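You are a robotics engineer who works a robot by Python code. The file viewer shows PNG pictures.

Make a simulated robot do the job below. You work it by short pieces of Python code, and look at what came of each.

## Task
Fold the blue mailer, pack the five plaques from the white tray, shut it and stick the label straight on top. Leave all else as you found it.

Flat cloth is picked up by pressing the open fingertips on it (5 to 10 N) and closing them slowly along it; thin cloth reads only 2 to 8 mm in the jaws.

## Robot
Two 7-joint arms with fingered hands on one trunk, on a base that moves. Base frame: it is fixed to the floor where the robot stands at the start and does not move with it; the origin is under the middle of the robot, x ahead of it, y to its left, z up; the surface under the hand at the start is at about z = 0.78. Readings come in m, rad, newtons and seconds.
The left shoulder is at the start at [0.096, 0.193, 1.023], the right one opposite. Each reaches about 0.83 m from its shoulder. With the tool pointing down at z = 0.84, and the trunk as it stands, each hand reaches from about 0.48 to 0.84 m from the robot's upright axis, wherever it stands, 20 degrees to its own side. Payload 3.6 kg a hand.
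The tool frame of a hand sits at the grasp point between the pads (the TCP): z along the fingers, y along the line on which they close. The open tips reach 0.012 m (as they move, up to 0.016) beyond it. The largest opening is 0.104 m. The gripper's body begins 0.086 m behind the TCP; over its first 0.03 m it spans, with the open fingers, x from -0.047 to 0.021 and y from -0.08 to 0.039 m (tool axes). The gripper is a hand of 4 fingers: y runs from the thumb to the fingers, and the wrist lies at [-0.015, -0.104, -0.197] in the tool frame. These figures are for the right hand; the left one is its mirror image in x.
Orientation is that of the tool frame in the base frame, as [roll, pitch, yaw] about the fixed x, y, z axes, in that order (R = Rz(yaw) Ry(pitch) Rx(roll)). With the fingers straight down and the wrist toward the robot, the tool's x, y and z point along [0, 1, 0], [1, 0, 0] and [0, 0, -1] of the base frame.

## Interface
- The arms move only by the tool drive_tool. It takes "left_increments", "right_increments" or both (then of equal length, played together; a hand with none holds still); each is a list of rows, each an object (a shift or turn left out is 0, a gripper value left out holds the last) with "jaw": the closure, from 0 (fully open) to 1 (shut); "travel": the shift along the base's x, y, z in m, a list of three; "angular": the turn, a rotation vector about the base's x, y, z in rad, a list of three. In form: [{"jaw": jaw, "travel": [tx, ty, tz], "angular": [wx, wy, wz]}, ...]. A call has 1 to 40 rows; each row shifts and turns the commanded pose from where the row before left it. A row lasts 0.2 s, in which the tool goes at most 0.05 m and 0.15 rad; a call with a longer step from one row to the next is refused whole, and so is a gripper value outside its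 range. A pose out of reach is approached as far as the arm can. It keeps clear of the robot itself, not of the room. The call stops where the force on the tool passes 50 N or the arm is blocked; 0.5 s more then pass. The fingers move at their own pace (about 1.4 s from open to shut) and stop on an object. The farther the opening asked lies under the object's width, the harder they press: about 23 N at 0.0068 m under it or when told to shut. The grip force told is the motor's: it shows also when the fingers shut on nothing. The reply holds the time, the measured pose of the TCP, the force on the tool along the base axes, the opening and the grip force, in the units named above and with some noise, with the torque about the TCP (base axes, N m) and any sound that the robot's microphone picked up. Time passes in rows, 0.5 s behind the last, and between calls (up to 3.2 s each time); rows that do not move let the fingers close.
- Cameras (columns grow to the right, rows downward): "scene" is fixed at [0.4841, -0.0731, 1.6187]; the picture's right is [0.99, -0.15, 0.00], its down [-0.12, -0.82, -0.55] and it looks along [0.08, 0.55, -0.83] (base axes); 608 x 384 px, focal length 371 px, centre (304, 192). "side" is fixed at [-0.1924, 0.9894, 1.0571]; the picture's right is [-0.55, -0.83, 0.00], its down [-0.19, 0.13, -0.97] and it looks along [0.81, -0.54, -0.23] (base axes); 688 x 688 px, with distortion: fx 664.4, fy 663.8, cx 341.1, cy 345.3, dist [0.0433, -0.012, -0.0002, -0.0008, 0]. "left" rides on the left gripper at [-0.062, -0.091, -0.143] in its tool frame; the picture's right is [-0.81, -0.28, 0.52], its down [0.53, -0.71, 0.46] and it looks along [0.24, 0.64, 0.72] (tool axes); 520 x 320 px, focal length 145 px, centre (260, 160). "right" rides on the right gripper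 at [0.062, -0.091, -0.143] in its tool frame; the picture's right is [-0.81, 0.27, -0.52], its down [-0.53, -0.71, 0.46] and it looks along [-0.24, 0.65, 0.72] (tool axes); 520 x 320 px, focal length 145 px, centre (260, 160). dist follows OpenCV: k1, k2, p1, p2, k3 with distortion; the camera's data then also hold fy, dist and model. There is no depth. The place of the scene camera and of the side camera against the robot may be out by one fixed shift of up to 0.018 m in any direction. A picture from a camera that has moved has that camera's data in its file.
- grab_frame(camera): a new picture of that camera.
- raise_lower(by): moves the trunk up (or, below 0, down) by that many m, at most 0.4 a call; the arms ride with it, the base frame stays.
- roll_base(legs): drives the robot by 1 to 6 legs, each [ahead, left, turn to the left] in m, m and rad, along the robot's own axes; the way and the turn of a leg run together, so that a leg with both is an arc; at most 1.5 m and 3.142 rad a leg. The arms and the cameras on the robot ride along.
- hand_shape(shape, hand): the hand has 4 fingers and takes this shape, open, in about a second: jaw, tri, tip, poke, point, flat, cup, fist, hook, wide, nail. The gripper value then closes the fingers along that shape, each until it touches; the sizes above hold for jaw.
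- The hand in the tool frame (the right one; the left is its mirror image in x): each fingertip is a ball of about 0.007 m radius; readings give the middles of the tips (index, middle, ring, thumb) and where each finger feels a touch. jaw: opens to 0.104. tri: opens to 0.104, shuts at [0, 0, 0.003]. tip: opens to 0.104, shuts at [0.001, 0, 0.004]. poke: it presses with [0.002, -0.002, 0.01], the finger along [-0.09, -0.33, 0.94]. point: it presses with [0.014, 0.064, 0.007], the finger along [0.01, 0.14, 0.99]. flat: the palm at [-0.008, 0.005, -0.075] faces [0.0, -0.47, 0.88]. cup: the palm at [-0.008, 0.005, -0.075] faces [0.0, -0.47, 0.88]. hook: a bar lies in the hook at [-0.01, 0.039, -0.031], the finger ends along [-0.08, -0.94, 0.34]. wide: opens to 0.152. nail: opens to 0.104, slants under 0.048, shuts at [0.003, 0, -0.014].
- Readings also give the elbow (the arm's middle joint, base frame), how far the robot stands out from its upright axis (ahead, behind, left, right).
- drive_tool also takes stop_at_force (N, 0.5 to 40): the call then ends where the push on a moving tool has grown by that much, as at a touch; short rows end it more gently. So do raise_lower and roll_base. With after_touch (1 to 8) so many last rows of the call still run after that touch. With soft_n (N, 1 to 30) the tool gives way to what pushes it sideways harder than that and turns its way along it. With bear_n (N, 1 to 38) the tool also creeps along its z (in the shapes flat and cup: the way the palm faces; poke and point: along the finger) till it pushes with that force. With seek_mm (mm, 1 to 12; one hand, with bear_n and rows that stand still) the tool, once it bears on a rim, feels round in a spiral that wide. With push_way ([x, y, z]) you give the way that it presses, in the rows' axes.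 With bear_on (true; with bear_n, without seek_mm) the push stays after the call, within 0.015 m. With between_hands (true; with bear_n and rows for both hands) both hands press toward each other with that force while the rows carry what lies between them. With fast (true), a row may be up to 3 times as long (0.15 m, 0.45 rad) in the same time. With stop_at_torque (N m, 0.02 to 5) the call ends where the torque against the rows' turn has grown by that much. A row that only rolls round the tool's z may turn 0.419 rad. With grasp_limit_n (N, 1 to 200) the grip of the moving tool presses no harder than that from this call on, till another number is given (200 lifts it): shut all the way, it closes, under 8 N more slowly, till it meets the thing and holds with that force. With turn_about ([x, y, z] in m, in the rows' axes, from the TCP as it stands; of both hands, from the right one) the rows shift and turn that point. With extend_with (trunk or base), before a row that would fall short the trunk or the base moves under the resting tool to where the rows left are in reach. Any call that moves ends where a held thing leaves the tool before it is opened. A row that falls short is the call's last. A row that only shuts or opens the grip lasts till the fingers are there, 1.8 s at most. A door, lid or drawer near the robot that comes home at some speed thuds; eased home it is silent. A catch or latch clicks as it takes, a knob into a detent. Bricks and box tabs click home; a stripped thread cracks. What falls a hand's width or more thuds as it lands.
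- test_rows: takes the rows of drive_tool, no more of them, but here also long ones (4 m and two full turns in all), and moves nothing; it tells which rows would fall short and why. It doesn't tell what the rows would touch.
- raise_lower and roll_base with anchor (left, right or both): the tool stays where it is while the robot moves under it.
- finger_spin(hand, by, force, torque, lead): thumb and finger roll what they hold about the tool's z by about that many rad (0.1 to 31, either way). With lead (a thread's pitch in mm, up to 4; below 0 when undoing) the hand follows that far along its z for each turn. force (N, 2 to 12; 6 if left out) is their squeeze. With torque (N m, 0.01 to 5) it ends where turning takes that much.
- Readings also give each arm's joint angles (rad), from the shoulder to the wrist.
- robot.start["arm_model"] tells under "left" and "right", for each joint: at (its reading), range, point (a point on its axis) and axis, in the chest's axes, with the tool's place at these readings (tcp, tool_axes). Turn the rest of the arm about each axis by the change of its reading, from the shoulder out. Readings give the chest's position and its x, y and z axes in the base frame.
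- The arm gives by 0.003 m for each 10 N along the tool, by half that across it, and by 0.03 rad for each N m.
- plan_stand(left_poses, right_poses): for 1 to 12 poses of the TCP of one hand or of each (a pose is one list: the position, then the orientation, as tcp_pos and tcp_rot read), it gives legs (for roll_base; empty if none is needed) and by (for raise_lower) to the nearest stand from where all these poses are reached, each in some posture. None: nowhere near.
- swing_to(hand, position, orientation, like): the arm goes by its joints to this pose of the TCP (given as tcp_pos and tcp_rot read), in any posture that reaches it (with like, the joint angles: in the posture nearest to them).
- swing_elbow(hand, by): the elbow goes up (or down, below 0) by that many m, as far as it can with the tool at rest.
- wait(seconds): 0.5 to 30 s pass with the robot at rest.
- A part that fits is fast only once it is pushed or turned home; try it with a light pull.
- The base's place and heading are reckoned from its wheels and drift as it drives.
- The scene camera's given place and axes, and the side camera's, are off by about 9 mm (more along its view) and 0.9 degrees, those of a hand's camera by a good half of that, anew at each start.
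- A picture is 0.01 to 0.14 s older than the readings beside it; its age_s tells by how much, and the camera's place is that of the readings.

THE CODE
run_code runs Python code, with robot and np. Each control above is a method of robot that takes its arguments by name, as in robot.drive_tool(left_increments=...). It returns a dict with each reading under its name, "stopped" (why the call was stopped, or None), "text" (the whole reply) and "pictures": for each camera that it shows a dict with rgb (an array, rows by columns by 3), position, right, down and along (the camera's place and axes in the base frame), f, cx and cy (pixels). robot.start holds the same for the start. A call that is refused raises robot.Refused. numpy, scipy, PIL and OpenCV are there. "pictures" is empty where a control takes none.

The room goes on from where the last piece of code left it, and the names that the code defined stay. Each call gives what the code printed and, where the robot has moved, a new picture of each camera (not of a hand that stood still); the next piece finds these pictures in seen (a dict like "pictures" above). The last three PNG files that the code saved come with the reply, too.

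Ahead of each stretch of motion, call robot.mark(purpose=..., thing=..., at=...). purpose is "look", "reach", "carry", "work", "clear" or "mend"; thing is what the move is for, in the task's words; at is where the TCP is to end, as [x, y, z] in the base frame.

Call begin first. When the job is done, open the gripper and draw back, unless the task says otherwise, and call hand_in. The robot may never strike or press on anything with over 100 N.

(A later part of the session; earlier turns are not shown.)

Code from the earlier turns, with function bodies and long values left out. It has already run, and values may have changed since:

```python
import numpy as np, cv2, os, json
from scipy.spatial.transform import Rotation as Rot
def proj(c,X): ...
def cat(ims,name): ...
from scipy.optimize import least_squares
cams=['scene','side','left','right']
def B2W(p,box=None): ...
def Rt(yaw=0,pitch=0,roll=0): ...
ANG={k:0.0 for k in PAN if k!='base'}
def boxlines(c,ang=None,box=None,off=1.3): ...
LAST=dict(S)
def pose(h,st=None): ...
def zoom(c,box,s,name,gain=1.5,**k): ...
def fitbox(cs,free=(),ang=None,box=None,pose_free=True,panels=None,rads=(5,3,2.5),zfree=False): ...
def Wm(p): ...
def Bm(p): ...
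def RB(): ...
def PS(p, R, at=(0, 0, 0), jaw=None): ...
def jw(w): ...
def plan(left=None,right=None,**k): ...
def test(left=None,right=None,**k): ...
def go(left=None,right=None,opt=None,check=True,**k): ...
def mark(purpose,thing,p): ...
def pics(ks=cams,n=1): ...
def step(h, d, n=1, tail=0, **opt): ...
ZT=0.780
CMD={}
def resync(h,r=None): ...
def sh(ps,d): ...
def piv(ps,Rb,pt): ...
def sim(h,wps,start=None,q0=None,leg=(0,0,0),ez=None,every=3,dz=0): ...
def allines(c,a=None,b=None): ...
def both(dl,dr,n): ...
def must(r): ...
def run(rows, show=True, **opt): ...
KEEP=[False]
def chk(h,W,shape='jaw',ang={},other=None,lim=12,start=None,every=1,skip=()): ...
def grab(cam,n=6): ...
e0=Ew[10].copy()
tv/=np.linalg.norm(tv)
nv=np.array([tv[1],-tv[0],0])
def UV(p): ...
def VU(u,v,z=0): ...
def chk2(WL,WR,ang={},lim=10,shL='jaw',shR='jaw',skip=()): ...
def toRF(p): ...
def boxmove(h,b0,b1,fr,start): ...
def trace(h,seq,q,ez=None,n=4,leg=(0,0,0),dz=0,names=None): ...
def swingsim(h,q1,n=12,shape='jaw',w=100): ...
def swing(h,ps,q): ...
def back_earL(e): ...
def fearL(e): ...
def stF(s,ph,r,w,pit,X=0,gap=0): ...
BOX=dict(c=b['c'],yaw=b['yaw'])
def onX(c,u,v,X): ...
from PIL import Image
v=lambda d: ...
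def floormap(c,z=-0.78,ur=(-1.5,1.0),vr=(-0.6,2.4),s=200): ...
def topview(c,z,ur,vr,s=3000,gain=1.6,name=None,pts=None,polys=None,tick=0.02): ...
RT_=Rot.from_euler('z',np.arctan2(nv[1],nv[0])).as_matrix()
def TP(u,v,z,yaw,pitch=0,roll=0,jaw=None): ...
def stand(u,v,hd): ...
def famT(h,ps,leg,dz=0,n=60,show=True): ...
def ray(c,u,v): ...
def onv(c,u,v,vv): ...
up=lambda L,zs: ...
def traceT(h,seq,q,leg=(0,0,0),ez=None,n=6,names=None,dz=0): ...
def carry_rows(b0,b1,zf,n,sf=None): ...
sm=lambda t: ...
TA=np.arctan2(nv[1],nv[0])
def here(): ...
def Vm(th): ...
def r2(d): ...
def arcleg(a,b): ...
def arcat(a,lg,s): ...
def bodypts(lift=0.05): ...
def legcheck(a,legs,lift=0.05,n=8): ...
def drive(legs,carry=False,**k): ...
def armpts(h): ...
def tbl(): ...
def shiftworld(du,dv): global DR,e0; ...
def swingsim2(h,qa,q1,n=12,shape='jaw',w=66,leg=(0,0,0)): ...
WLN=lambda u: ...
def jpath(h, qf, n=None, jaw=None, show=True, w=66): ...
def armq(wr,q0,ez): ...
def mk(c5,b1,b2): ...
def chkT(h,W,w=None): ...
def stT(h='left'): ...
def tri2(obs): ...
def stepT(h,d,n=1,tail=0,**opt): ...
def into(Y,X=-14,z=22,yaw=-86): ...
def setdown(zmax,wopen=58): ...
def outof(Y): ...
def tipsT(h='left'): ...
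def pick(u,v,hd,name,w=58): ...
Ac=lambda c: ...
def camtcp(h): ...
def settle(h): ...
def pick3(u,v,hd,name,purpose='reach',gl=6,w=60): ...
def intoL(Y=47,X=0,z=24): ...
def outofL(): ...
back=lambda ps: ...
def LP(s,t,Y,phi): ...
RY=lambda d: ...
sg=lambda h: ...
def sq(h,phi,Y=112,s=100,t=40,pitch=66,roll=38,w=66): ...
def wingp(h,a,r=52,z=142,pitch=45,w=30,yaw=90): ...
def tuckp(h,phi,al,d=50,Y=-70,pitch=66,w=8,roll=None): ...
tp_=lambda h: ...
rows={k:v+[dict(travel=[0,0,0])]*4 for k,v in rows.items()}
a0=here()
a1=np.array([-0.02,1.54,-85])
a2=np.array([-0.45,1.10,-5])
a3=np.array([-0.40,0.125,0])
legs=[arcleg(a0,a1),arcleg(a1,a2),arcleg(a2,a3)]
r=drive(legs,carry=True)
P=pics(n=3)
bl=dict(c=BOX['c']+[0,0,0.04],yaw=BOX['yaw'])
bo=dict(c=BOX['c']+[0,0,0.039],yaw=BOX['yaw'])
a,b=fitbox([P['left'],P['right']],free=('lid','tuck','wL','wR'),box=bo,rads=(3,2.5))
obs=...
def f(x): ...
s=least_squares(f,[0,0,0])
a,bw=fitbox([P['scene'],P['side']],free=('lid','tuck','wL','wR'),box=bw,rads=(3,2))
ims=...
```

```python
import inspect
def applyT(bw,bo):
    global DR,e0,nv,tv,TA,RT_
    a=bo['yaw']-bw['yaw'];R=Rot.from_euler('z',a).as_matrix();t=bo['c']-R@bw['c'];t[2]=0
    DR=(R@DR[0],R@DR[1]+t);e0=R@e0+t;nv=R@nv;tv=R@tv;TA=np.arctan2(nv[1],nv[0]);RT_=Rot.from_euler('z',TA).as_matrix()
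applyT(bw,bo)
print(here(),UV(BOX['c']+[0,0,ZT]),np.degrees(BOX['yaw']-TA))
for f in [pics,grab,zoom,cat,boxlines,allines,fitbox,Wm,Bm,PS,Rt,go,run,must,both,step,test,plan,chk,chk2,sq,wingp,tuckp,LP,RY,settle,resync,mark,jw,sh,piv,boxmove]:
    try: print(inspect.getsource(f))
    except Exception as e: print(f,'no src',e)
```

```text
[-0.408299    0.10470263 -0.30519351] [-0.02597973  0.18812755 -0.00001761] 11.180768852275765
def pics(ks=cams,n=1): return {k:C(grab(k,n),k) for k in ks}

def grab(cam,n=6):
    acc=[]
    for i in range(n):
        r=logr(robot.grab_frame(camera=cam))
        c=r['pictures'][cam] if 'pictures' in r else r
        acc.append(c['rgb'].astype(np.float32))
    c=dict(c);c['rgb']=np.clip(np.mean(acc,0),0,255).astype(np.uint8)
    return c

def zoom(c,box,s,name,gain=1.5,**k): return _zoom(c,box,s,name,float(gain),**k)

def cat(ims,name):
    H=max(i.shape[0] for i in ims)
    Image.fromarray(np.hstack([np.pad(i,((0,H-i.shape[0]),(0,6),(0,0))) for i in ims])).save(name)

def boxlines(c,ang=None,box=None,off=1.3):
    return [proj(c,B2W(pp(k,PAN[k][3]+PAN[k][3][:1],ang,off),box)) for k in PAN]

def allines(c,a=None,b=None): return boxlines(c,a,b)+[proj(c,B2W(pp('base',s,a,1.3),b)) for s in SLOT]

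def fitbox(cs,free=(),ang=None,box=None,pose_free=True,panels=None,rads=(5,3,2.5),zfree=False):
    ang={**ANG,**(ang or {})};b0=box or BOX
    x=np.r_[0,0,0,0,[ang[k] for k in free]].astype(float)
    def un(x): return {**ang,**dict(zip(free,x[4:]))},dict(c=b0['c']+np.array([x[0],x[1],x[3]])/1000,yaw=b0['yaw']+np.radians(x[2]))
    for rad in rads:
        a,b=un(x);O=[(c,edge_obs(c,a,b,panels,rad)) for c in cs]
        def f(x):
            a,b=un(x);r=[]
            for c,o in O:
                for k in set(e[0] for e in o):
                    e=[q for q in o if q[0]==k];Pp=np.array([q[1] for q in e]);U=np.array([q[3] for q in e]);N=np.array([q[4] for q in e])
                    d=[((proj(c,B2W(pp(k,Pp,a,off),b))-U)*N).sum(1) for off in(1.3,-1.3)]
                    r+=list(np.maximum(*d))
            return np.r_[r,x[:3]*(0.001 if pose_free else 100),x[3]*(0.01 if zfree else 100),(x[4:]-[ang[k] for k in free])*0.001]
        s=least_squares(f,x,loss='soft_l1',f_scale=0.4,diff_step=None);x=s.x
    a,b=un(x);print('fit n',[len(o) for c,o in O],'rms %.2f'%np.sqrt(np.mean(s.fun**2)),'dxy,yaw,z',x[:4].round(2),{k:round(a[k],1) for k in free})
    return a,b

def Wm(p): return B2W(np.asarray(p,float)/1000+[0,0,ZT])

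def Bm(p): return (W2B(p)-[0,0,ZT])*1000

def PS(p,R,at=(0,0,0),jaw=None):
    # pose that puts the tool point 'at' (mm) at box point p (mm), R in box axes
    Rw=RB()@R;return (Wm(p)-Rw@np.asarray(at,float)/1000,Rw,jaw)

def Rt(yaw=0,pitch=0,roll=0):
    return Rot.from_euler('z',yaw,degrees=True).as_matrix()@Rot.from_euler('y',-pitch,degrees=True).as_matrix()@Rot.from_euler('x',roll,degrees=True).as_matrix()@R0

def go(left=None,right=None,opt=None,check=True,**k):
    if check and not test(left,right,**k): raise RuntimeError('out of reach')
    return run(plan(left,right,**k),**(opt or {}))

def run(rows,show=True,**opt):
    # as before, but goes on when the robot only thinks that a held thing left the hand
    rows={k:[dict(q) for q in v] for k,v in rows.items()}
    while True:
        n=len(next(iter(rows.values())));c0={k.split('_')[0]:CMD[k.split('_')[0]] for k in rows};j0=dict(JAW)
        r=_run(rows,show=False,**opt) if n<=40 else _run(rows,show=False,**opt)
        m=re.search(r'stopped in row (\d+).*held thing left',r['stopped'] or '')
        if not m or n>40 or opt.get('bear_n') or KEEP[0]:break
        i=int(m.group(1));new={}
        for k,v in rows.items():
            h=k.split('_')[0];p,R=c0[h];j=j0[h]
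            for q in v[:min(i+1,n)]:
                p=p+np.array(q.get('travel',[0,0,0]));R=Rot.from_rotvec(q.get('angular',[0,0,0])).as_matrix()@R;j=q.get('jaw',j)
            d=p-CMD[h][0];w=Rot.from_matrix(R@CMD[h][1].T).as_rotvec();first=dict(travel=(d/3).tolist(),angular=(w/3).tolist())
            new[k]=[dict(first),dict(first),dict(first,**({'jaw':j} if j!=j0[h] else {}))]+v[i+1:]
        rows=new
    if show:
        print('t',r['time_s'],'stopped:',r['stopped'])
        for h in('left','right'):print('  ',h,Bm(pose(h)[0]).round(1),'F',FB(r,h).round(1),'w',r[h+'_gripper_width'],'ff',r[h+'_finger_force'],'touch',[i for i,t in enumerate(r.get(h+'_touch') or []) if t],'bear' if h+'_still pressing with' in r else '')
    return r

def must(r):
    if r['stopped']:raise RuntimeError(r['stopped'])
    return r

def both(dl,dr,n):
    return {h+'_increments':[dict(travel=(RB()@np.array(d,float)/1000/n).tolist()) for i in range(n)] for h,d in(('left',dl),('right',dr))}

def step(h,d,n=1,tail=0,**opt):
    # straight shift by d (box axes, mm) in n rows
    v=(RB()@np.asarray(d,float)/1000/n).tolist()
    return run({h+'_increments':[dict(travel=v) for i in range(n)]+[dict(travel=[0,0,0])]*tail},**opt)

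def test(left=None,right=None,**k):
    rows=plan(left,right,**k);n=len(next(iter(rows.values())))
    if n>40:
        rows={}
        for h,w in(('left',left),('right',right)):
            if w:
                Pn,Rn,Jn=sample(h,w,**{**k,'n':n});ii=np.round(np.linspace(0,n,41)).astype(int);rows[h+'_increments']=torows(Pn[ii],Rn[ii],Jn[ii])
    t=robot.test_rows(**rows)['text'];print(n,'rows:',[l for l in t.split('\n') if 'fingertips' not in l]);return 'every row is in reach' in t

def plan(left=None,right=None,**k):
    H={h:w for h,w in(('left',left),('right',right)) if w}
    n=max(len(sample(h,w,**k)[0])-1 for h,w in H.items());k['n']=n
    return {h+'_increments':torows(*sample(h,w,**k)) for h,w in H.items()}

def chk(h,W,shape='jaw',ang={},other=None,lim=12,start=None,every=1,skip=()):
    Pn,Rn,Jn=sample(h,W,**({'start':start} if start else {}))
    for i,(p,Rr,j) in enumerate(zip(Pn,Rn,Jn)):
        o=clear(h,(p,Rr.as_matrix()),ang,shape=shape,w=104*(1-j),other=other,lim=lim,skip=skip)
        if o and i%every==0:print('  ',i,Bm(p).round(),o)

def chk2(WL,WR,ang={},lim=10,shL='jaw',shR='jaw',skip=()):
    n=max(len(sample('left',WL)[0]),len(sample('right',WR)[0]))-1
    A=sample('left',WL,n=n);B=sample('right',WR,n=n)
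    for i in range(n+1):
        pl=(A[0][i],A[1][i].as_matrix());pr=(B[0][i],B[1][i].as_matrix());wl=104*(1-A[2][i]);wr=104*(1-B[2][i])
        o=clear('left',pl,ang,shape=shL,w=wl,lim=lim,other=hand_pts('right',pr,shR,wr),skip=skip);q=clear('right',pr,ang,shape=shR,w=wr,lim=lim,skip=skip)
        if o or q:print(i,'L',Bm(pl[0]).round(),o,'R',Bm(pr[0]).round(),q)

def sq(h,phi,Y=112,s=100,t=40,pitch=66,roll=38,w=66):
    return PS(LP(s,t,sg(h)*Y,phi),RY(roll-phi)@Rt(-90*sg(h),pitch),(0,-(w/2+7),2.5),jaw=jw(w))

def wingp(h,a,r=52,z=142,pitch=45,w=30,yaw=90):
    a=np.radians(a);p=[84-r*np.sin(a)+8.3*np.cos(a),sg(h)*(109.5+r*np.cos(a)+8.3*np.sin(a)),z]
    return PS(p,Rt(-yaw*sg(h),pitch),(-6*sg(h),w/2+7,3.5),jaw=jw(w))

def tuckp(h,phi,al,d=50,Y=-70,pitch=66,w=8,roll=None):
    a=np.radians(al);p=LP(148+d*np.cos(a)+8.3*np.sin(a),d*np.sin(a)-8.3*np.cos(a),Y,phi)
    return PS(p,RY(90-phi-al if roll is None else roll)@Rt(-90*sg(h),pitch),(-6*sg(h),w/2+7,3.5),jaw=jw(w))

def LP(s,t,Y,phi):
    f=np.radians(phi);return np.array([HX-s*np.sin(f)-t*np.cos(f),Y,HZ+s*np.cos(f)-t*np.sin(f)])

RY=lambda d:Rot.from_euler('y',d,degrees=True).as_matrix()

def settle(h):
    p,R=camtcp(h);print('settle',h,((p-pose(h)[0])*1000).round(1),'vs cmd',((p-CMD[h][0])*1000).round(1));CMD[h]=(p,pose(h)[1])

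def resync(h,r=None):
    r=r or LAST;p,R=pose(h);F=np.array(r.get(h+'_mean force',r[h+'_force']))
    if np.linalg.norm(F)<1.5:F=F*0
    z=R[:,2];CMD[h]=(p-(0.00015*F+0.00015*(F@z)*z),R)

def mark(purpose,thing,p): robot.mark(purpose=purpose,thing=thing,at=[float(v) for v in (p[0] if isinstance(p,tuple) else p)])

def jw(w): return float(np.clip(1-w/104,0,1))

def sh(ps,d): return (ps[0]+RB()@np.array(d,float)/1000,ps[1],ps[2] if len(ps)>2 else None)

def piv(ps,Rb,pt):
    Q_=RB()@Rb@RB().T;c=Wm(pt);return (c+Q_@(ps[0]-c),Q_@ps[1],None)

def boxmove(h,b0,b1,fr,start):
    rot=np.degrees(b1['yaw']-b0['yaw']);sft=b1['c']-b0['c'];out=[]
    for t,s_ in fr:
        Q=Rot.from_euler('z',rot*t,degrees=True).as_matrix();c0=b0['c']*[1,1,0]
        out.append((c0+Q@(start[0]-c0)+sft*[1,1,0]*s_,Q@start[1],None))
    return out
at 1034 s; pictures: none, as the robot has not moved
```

```python
P=pics(('scene','side'),3)
bb=dict(c=BOX['c']+[0,0,0.039],yaw=BOX['yaw'])
a=zoom(P['scene'],(0,60,400,384),3,'a.png',1.3,lines=boxlines(P['scene'],None,bb)+[proj(P['scene'],l) for l in tbl()])
b=zoom(P['side'],(100,100,688,600),2,'b.png',1.3,lines=boxlines(P['side'],None,bb)+[proj(P['side'],l) for l in tbl()])
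print({k:LAST[k] for k in LAST if k not in('text','pictures')})
```

```text
{'stopped': None, 'time_s': 1033.5, 'left_tcp_pos': [0.1787, 0.2428, 0.8764], 'left_tcp_rot': [3.138, 0.002, 0.335], 'left_force': [1.3, -2.6, -1.6], 'left_moment': [-0.03, 0.01, 0.05], 'left_gripper_width': 0.0054, 'left_finger_force': 16.4, 'left_shape': 'tri', 'left_fingertips': [[-0.0091, 0.0095, 0.0046], [0.0085, 0.0086, 0.0041], [0.025, -0.0044, -0.0662], [0.0003, -0.0104, 0.0017]], 'left_joint angles': [1.546, 1.47, -0.682, 2.356, 2.007, -1.208, -0.529], 'left_elbow': [-0.0678, 0.5135, 1.0095], 'right_tcp_pos': [0.2463, 0.0182, 0.8623], 'right_tcp_rot': [3.14, 0.0, -2.802], 'right_force': [-1.1, 2.8, -1.3], 'right_moment': [0.0, 0.05, 0.02], 'right_gripper_width': 0.0054, 'right_finger_force': 16.1, 'right_shape': 'jaw', 'right_fingertips': [[0.0067, 0.0077, 0.0042], [-0.0117, 0.0091, 0.0034], [-0.0282, 0.0088, -0.0004], [0.0001, -0.0118, 0.0024]], 'right_joint angles': [1.756, 0.684, -0.902, 2.138, -1.414, 1.47, 2.733], 'right_elbow': [0.2368, -0.3279, 0.9259], 'trunk travel left (down, up)': [-0.252, 0.285], 'robot x, y, heading': [-0.1456, -0.0028, 0.136], 'stands out': [0.486, 0.291, 0.57, 0.447], 'chest position': [-0.0675, 0.0072, 1.0357], 'chest axes': [[0.7943, 0.1107, -0.5973], [-0.1378, 0.9905, 0.0003], [0.5917, 0.0821, 0.802]], 'arm_model': {'left': {'at': [0.66741, 1.39434, 0.75241, 2.06804, 1.50308, -1.74812, 0.37891], 'range': [[-1.15192, 2.96706], [-0.40143, 2.56563], [-2.56563, 2.56563], [0.03491, 2.51327], [-2.86234, 2.86234], [-2.00713, 2.00713], [-3.00197, 3.00197]], 'point': [[0.02, 0.1246, 0.0], [0.02, 0.1926, 0.0], [0.0302, 0.2848, -0.0129], [0.0585, 0.5033, -0.0144], [0.0714, 0.4966, 0.0811], [0.0883, 0.4253, 0.2627], [0.1411, 0.4253, 0.2474]], 'axis': [[0.0, -1.0,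 0.0], [0.7855, 0.0, 0.6189], [-0.1087, -0.9845, 0.1379], [0.9816, -0.1282, -0.1416], [-0.0862, 0.3641, -0.9274], [-0.1037, -0.929, -0.3551], [-0.9601, 0.0003, 0.2795]], 'slides': [False, False, False, False, False, False, False], 'tcp': [0.29, 0.4102, 0.1672], 'tool_axes': [[0.0003, 1.0, 0.0], [0.8011, -0.0003, 0.5986], [0.5986, -0.0001, -0.8011]]}, 'right': {'at': [2.23123, 0.35535, -1.09519, 2.04221, -2.03244, 2.00242, -1.70135], 'range': [[-1.15192, 2.96706], [-0.40143, 2.56563], [-2.56563, 2.56563], [0.03491, 2.51327], [-2.86234, 2.86234], [-2.00713, 2.00713], [-3.00197, 3.00197]], 'point': [[0.02, -0.1246, 0.0], [0.02, -0.1926, 0.0], [0.0893, -0.2252, 0.0538], [0.2499, -0.2769, 0.1955], [0.2347, -0.1919, 0.239], [0.1624, -0.0155, 0.284], [0.2152, -0.0155, 0.2687]], 'axis': [[0.0, -1.0, 0.0], [0.6135, 0.0, -0.7897], [0.7403, -0.348, 0.5752], [-0.6712, -0.4293, 0.6043], [-0.3689, 0.9006, 0.23], [-0.2766, 0.1299, -0.9522], [0.9603, 0.0001, -0.279]], 'slides': [False, False, False, False, False, False, False], 'tcp': [0.3642, -0.0005, 0.1886], 'tool_axes': [[-0.0002, 1.0, -0.0003], [0.8007, 0.0003, 0.599], [0.599, -0.0002, -0.8007]]}}, "left joints allow a turn about the tool's z of": [3.142, -0.349], "right joints allow a turn about the tool's z of": [0.175, -4.538], 'stopped in row 7 (left hand)': "the force on the tool changed by as much as was asked; the commanded pose now lies on the row's line, as far along as the tool got", 'stopped in row 6 (right hand)': "the force on the tool changed by as much as was asked; the commanded pose now lies on the row's line, as far along as the tool got", 'stopped in row 7 (right hand)': 'the held thing left the tool; the commanded pose is now the measured one', 'stopped in row 9 (right hand)': "the force on the tool changed by as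 much as was asked; the commanded pose now lies on the row's line, as far along as the tool got", 'stopped in row 12 (right hand)': "the force on the tool changed by as much as was asked; the commanded pose now lies on the row's line, as far along as the tool got", 'stopped in row 11 (right hand)': "the force on the tool changed by as much as was asked; the commanded pose now lies on the row's line, as far along as the tool got", 'cut short': 'leg 2', 'right hand out of reach, approached as far as the arm can': 'row 11 (row 11: joint 4 at its end (1 is at the shoulder); short by 0.017 m and 0.052 rad)', 'stopped in row 3 (left hand)': 'the held thing left the tool; the commanded pose is now the measured one', 'stopped in row 8 (right hand)': 'the held thing left the tool; the commanded pose is now the measured one', 'stopped in row 17 (left hand)': "the force on the tool changed by as much as was asked; the commanded pose now lies on the row's line, as far along as the tool got", 'stopped in row 1 (left hand)': 'the held thing left the tool; the commanded pose is now the measured one', 'stopped in row 5 (right hand)': "the force on the tool changed by as much as was asked; the commanded pose now lies on the row's line, as far along as the tool got", 'stops so far': '2, the hardest at 56 N', 'stopped in row 15 (right hand)': 'the force on the tool passed its limit at 56 N (the readings are from after the stop); the commanded pose is now the measured one', 'stopped in row 6 (left hand)': "the force on the tool changed by as much as was asked; the commanded pose now lies on the row's line, as far along as the tool got", 'heard': 'click, click', 'stopped in row 4 (left hand)': "the force on the tool changed by as much as was asked; the commanded pose now lies on the row's line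, as far along as the tool got", 'stopped in row 5 (left hand)': "the force on the tool changed by as much as was asked; the commanded pose now lies on the row's line, as far along as the tool got", 'stopped in leg 1': "the robot was blocked (the scanner: something stands in the base's way); the commanded pose is now the measured one", 'left_touch': [[-0.0092, 0.004, 0.0045], [0.009, 0.0038, 0.0046], None, [0.0006, -0.0055, 0.0025]], 'right_touch': [[0.0078, 0.0038, 0.0029], [-0.0105, 0.0039, 0.0037], [-0.027, 0.0034, 0.0], [-0.0007, -0.0047, 0.0017]]}
at 1034 s; pictures: a.png, b.png
```

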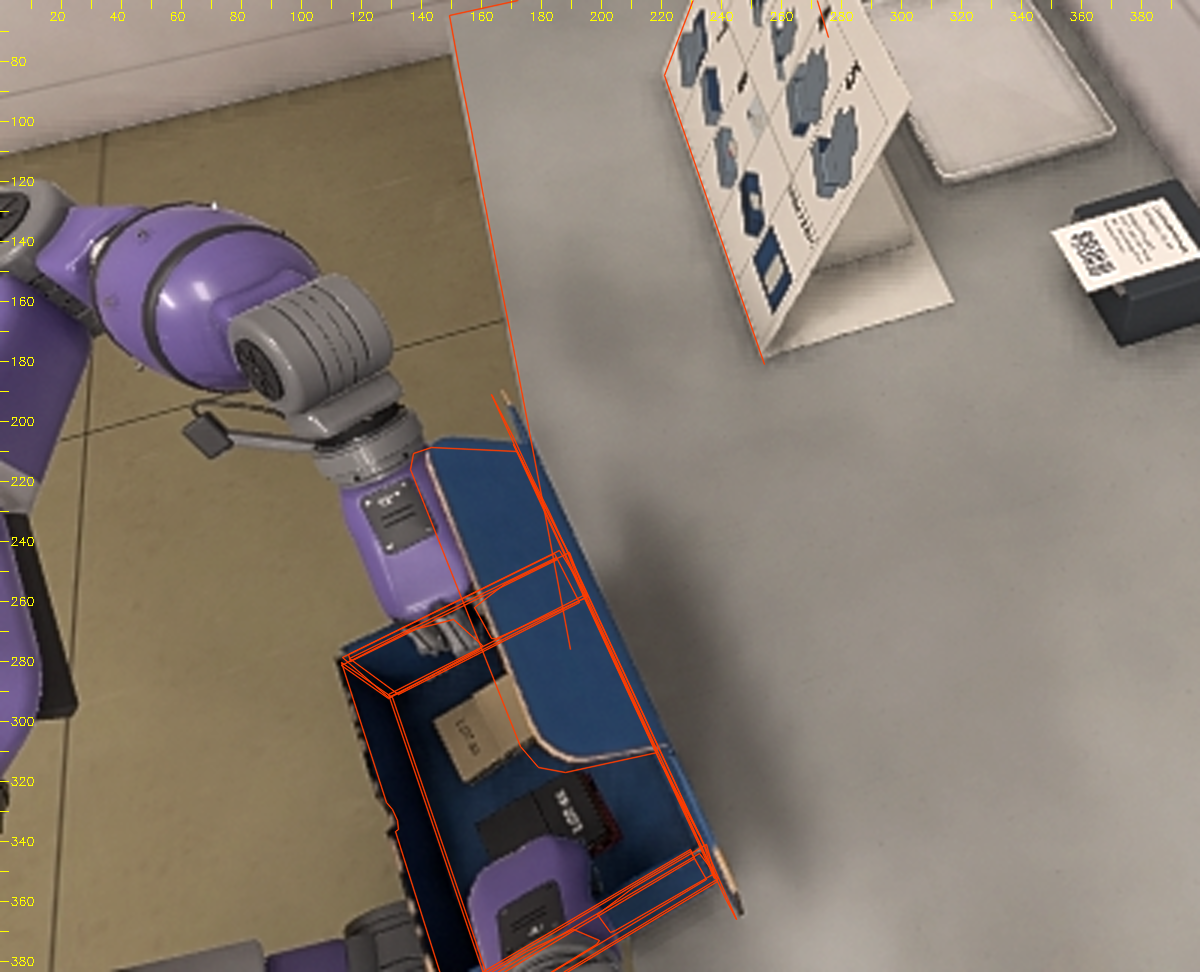

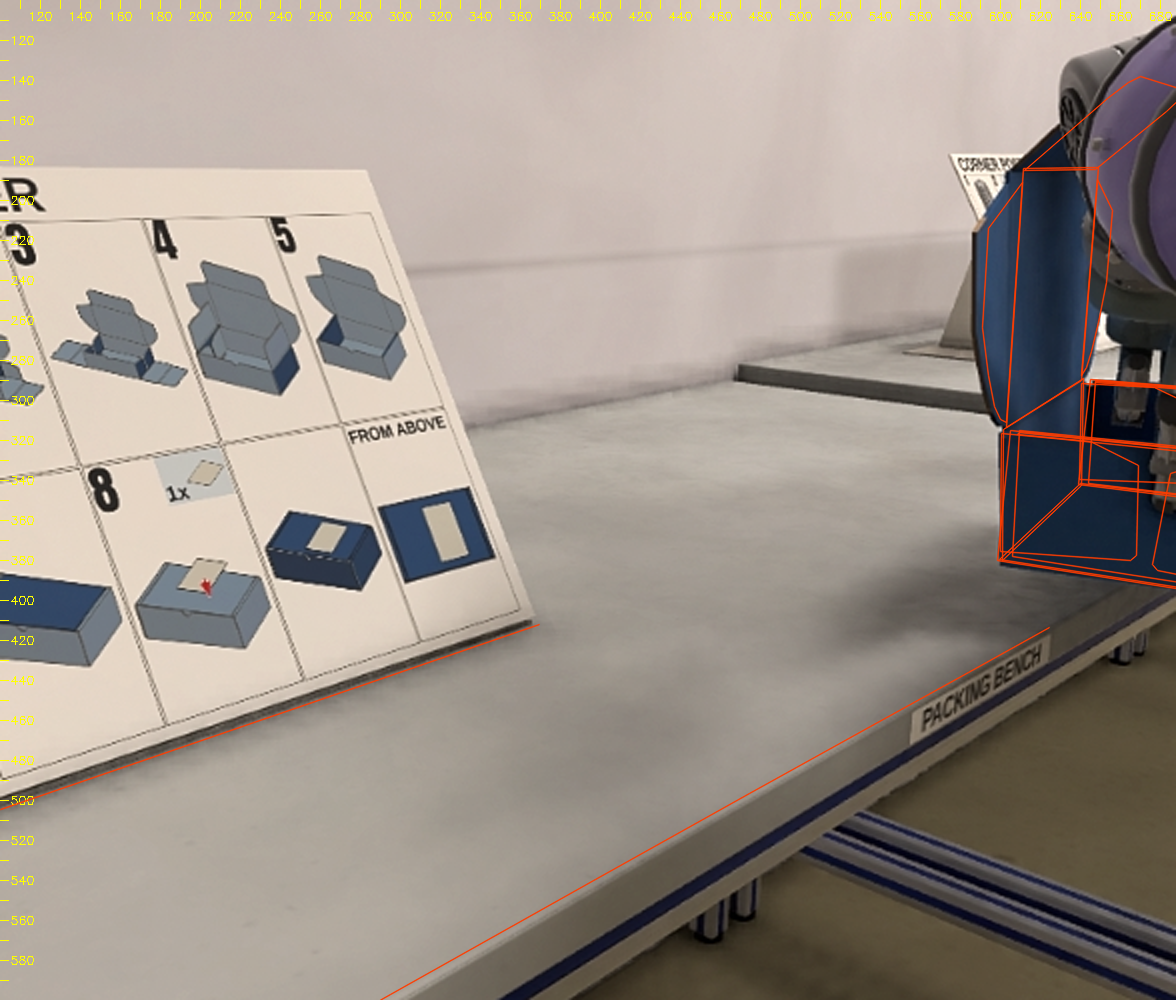

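```python
lg=[arcleg(here(),(-0.29,0.13,0.0))];print(lg);legcheck(here(),lg,lift=0.0,n=2)
mark('carry','blue mailer',VU(0.21,0.13+0.117,0.056))
r=drive(lg,carry=True)
print(UV(BOX['c']+[0,0,ZT]),np.degrees(BOX['yaw']-TA))
```

```text
[[0.11823134978710027, 0.025612373097332747, 0.005326631549506966]]
[-0.35  0.12 -0.15] table 0.35 board 214 umax 0.15
[-0.29  0.13  0.  ] table 0.29 board 174 umax 0.21
t 1035.1 None [-0.297  0.136  0.325] []
   left [ -0.1 108.2  95.6] F [-0.6 -0.7 -0.4] w 0.0058 ff 16.0
   right [ -13.5 -124.8   82.3] F [ 0.6  1.9 -0.9] w 0.0055 ff 15.8
[ 0.08395031  0.22332003 -0.00001761] 11.81102242691967
at 1035 s; pictures: scene, right, left, side
```

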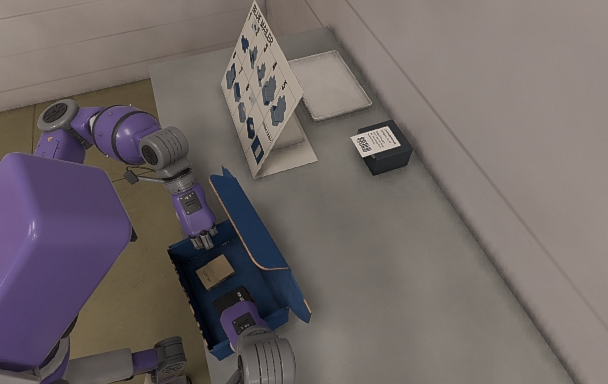

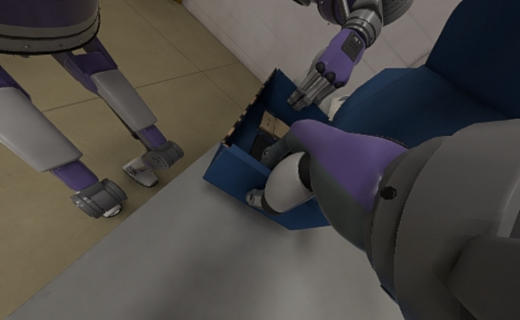

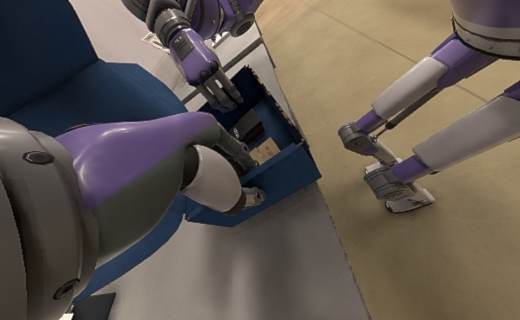

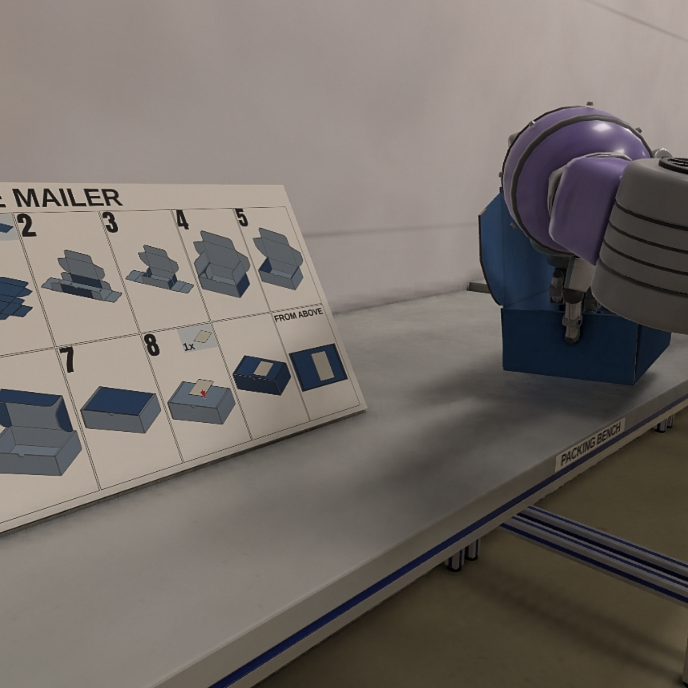

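```python
for h in('left','right'):
    p,R=camtcp(h);print(h,Bm(p).round(1),Bm(pose(h)[0]).round(1),Bm(CMD[h][0]).round(1),np.degrees(Rot.from_matrix(RB().T@R@Rt(-90*sg(h)).T).as_rotvec()).round(2))
print(LAST['robot x, y, heading'],LAST['chest position'],toRF(np.array(LAST['chest position'])))
```

```text
left [ -2.7 108.1  95.2] [ -0.1 108.2  95.6] [ -0.1 108.2  95.6] [-0.04  0.05 -0.6 ]
right [ -12.6 -127.    82.8] [ -13.5 -124.8   82.3] [ -13.6 -125.1   82.6] [-0.01  0.22 -0.29]
[-0.0402, 0.0435, 0.147] [0.0407, 0.0507, 1.0359] [ 0.08108208 -0.00472717  1.0359    ]
at 1035 s; pictures: none, as the robot has not moved
```

```python
BOX['c']=BOX['c']+RB()@np.array([1.8,-9.4,0])/1000
for h in('left','right'):settle(h)
b1=dict(c=VU(0.21,0.13)*[1,1,0],yaw=TA)
print(toRF(b1['c']))
rows,PP=carry_rows(dict(BOX),b1,lambda t:-0.033*sm(np.clip((t-0.45)/0.55,0,1)),12)
t=robot.test_rows(**rows)['text'];print(t)
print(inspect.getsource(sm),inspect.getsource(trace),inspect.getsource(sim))
```

```text
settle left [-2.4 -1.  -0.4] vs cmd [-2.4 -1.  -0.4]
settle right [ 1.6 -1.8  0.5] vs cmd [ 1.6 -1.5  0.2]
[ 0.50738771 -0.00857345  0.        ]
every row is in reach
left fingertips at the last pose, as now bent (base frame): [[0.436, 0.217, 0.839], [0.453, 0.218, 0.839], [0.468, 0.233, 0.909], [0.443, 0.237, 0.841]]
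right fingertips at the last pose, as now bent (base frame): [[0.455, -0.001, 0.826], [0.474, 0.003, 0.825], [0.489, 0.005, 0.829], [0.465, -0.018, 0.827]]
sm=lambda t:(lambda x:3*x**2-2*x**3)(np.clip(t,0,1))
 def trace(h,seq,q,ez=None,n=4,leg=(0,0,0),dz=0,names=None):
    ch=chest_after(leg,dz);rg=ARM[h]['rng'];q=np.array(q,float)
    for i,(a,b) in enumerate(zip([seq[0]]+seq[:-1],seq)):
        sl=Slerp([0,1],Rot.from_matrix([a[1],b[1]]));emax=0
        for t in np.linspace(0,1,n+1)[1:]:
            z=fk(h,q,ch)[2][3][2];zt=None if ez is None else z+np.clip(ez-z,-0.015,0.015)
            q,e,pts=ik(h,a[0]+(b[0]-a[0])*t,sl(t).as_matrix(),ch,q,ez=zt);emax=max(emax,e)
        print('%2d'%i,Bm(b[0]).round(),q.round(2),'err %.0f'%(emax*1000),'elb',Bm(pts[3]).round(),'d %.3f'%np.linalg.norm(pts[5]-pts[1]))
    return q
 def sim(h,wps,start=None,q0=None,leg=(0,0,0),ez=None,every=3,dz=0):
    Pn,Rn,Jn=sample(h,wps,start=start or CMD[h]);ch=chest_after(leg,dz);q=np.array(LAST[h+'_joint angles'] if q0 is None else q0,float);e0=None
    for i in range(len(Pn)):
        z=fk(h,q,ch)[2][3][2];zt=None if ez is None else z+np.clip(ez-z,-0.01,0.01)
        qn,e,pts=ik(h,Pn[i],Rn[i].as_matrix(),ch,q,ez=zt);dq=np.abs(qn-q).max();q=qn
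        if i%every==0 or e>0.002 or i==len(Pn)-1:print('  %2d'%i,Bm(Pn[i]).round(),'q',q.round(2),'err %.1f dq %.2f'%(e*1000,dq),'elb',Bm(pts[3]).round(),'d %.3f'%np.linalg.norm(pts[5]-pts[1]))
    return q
at 1035 s; pictures: scene, side
```

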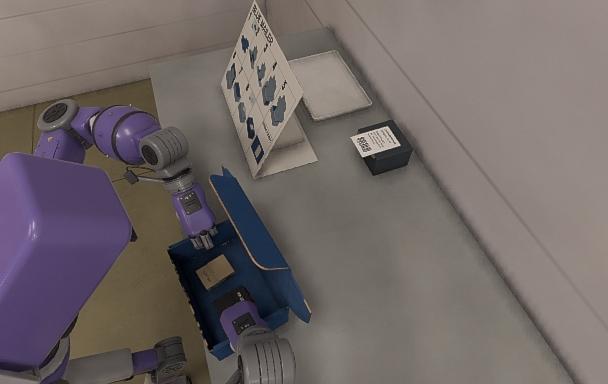

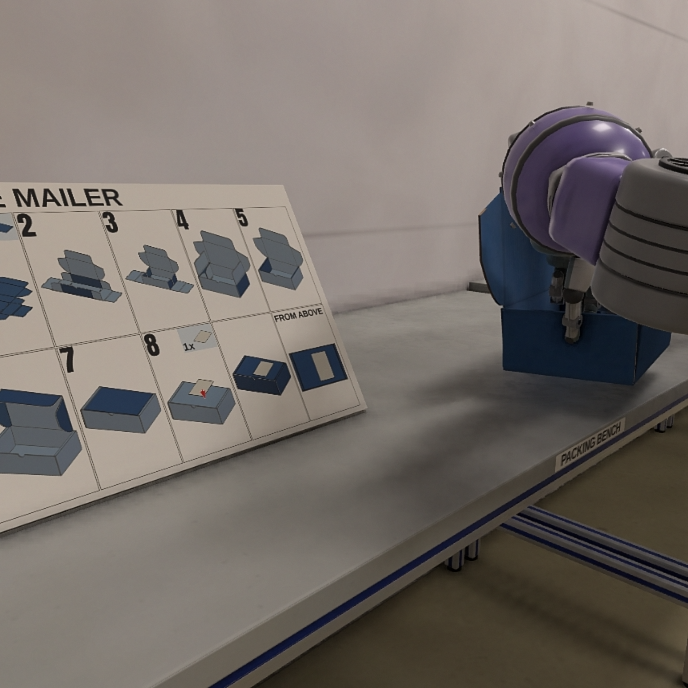

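```python
mark('carry','blue mailer',PP['left']-[0,0,0.006])
BOX.update(b1)
r=must(run(rows))
r=run(both((0,0,-10),(0,0,-10),6),stop_at_force=3)
for h in('left','right'):print(h,Bm(camtcp(h)[0]).round(1),LAST[h+'_joint angles'],Bm(np.array(LAST[h+'_elbow'])).round())
```

```text
t 1037.9 stopped: None
   left [ -1.5 117.9  61.1] F [ 0.6 -1.7 -0.8] w 0.006 ff 16.2 touch [0, 1, 3] 
   right [ -15.3 -117.2   51. ] F [-0.1  2.  -1.6] w 0.0059 ff 16.1 touch [0, 1, 2, 3] 
  >> ["stopped in row 5 (left hand): the force on the tool changed by as much as was asked; the commanded pose now lies on the row's line, as far along as the tool got"]
t 1039.4 stopped: stopped in row 5 (left hand): the force on the tool changed by as much as was asked; the commanded pose now lies on the row's line, as far along as the tool got
   left [ -2.7 118.4  57.6] F [-0.9 -0.4  0.9] w 0.0065 ff 16.1 touch [0, 1, 3] 
   right [ -16.3 -115.9   43.5] F [-0.6  0.2 -1.2] w 0.0058 ff 15.8 touch [0, 1, 2, 3] 
left [ -4.5 117.9  57.6] [1.735, 0.785, -0.876, 1.768, 1.726, -1.471, -0.698] [-192.  399.  152.]
right [ -15.8 -118.7   44.2] [1.676, 0.815, -0.857, 1.838, -1.438, 1.447, 2.466] [-206. -406.  147.]
at 1039 s; pictures: scene, right, left, side
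```

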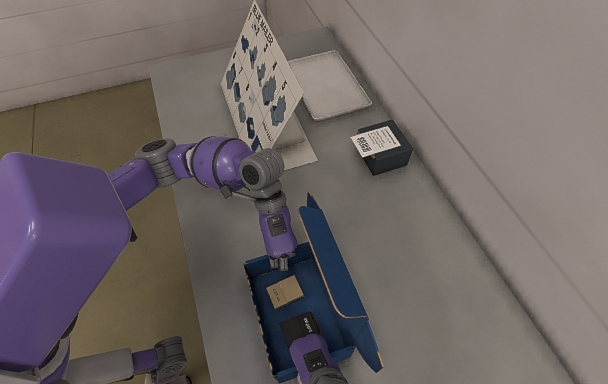

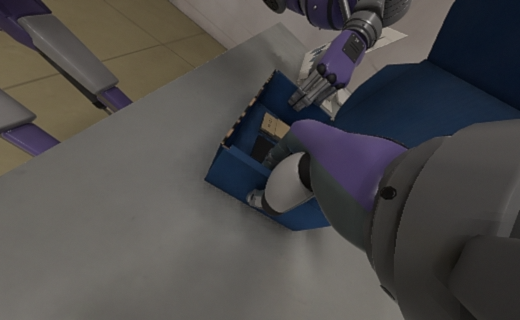

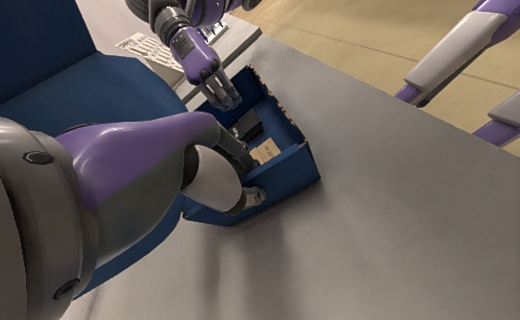

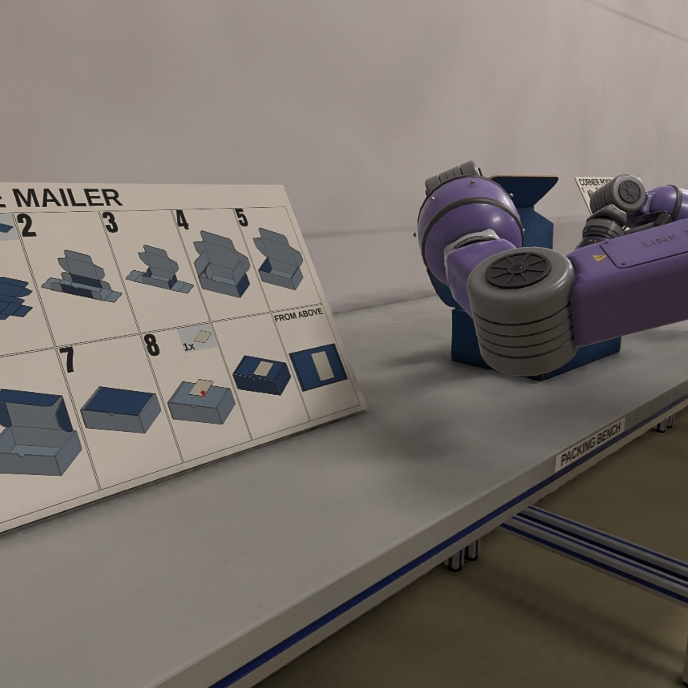

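```python
KEEP[0]=False
P=pics(cams,4)
ANG['tuck']=42
a1,bh=fitbox([P['left'],P['right']],free=('F','B'),panels=('F','B','sL','sR','tL','tR','base'))
a2,bs=fitbox([P['scene'],P['side']],free=('lid','tuck','wL','wR'))
ims=[zoom(P['scene'],(220,170,420,384),4,'a.png',1.5,lines=boxlines(P['scene'],a2,bs)),zoom(P['side'],(420,150,660,400),3.4,'b.png',1.5,lines=boxlines(P['side'],a2,bs))]
cat([np.array(Image.open(n)) for n in('a.png','b.png')],'a.png')
zoom(P['left'],(180,0,520,260),3,'b.png',1.6,lines=boxlines(P['left'],a2,bh));zoom(P['right'],(0,0,340,260),3,'c.png',1.6,lines=boxlines(P['right'],a2,bh));
```

```text
fit n [60, 50] rms 1.34 dxy,yaw,z [-0.99  3.8  -0.69  0.  ] {'F': np.float64(89.9), 'B': np.float64(85.0)}
fit n [123, 80] rms 1.19 dxy,yaw,z [-0.86  2.47 -1.06  0.  ] {'lid': np.float64(2.2), 'tuck': np.float64(48.1), 'wL': np.float64(2.2), 'wR': np.float64(0.7)}
at 1039 s; pictures: a.png, b.png, c.png
```

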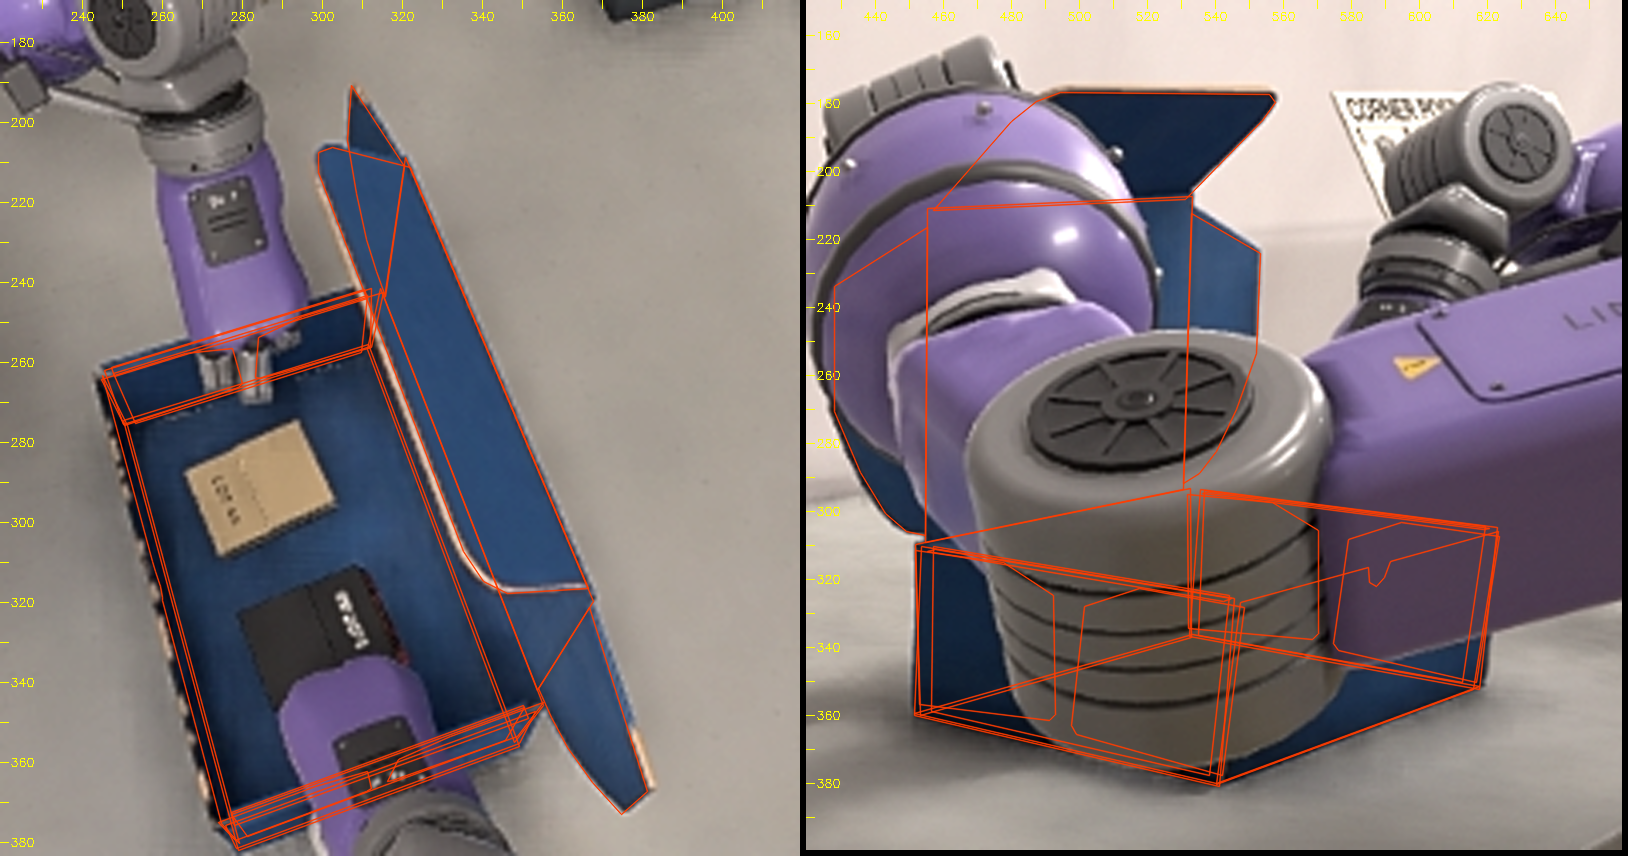

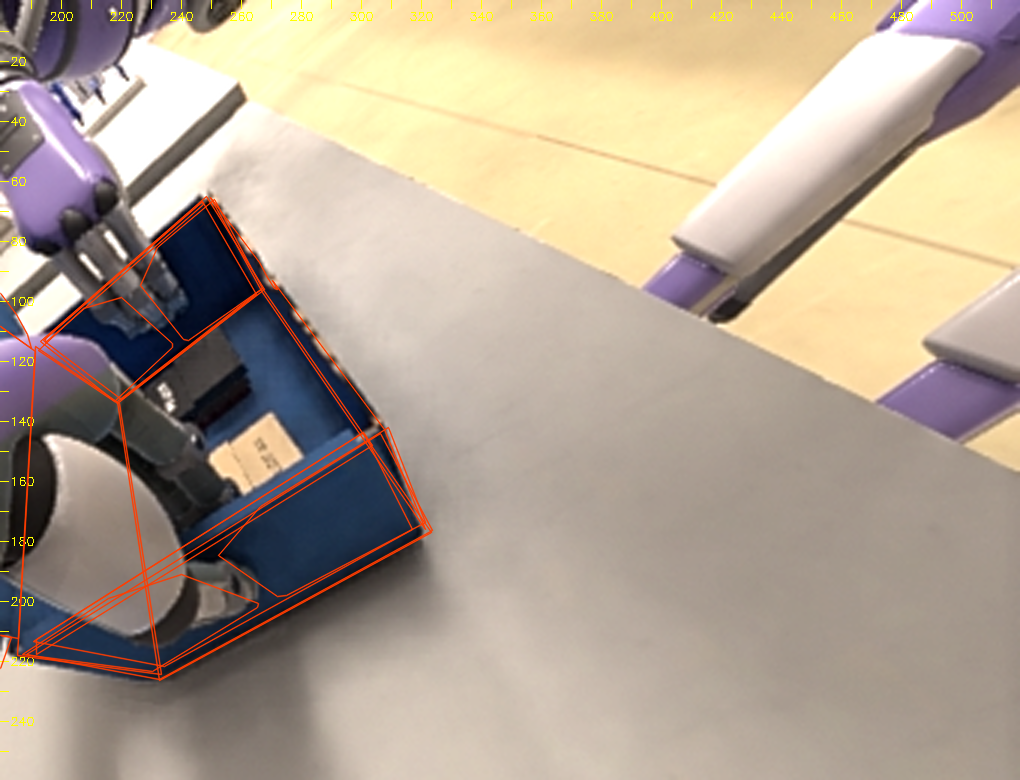

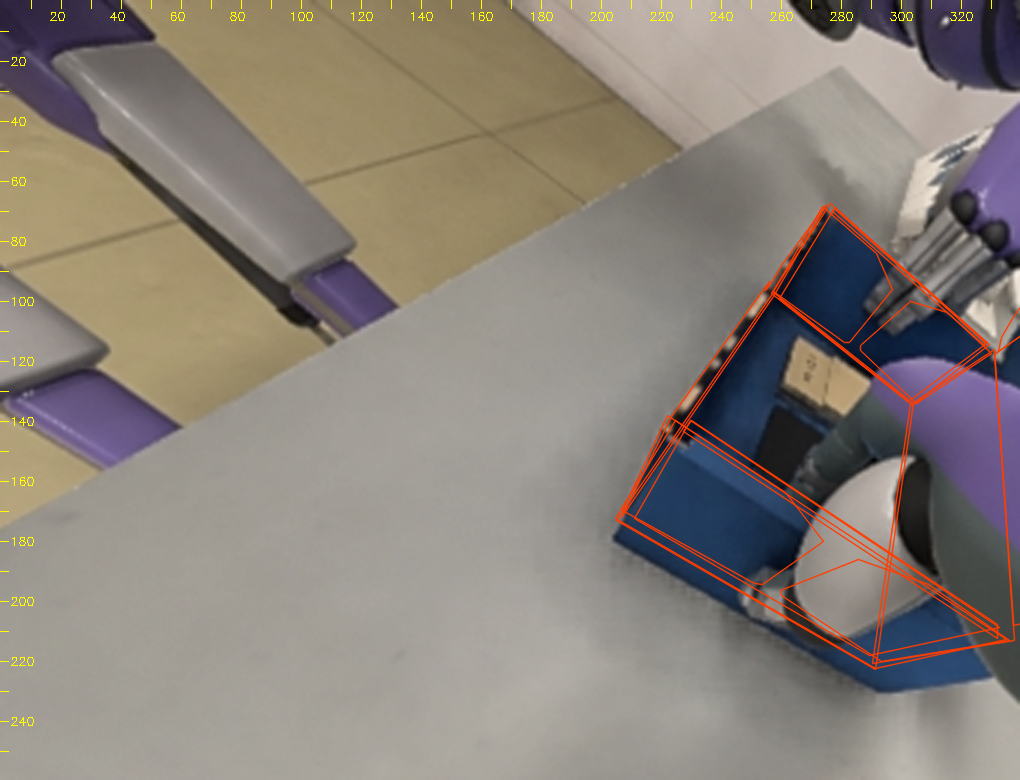

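```python
ANG.update(lid=2,tuck=48,wL=1,wR=0)
zoom(P['left'],(160,40,360,250),4,'b.png',1.8,lines=boxlines(P['left']));zoom(P['right'],(180,40,380,250),4,'c.png',2.2,lines=boxlines(P['right']));
cat([np.array(Image.open(n)) for n in('b.png','c.png')],'b.png')
zoom(P['left'],(160,40,360,250),4,'a.png',1.8);zoom(P['right'],(180,40,380,250),4,'c.png',2.2);
cat([np.array(Image.open(n)) for n in('a.png','c.png')],'c.png')
import os;os.remove('a.png')
print(ANG)
```

```text
{'F': 87, 'B': 85, 'lid': 2, 'tuck': 48, 'eFL': 90, 'eBL': 90, 'wL': 1, 'sL': 90, 'tL': 88, 'iL': 92, 'eFR': 90.0, 'eBR': 90.0, 'wR': 0, 'sR': 90.0, 'tR': 88.0, 'iR': 92.0}
at 1039 s; pictures: b.png, c.png
```

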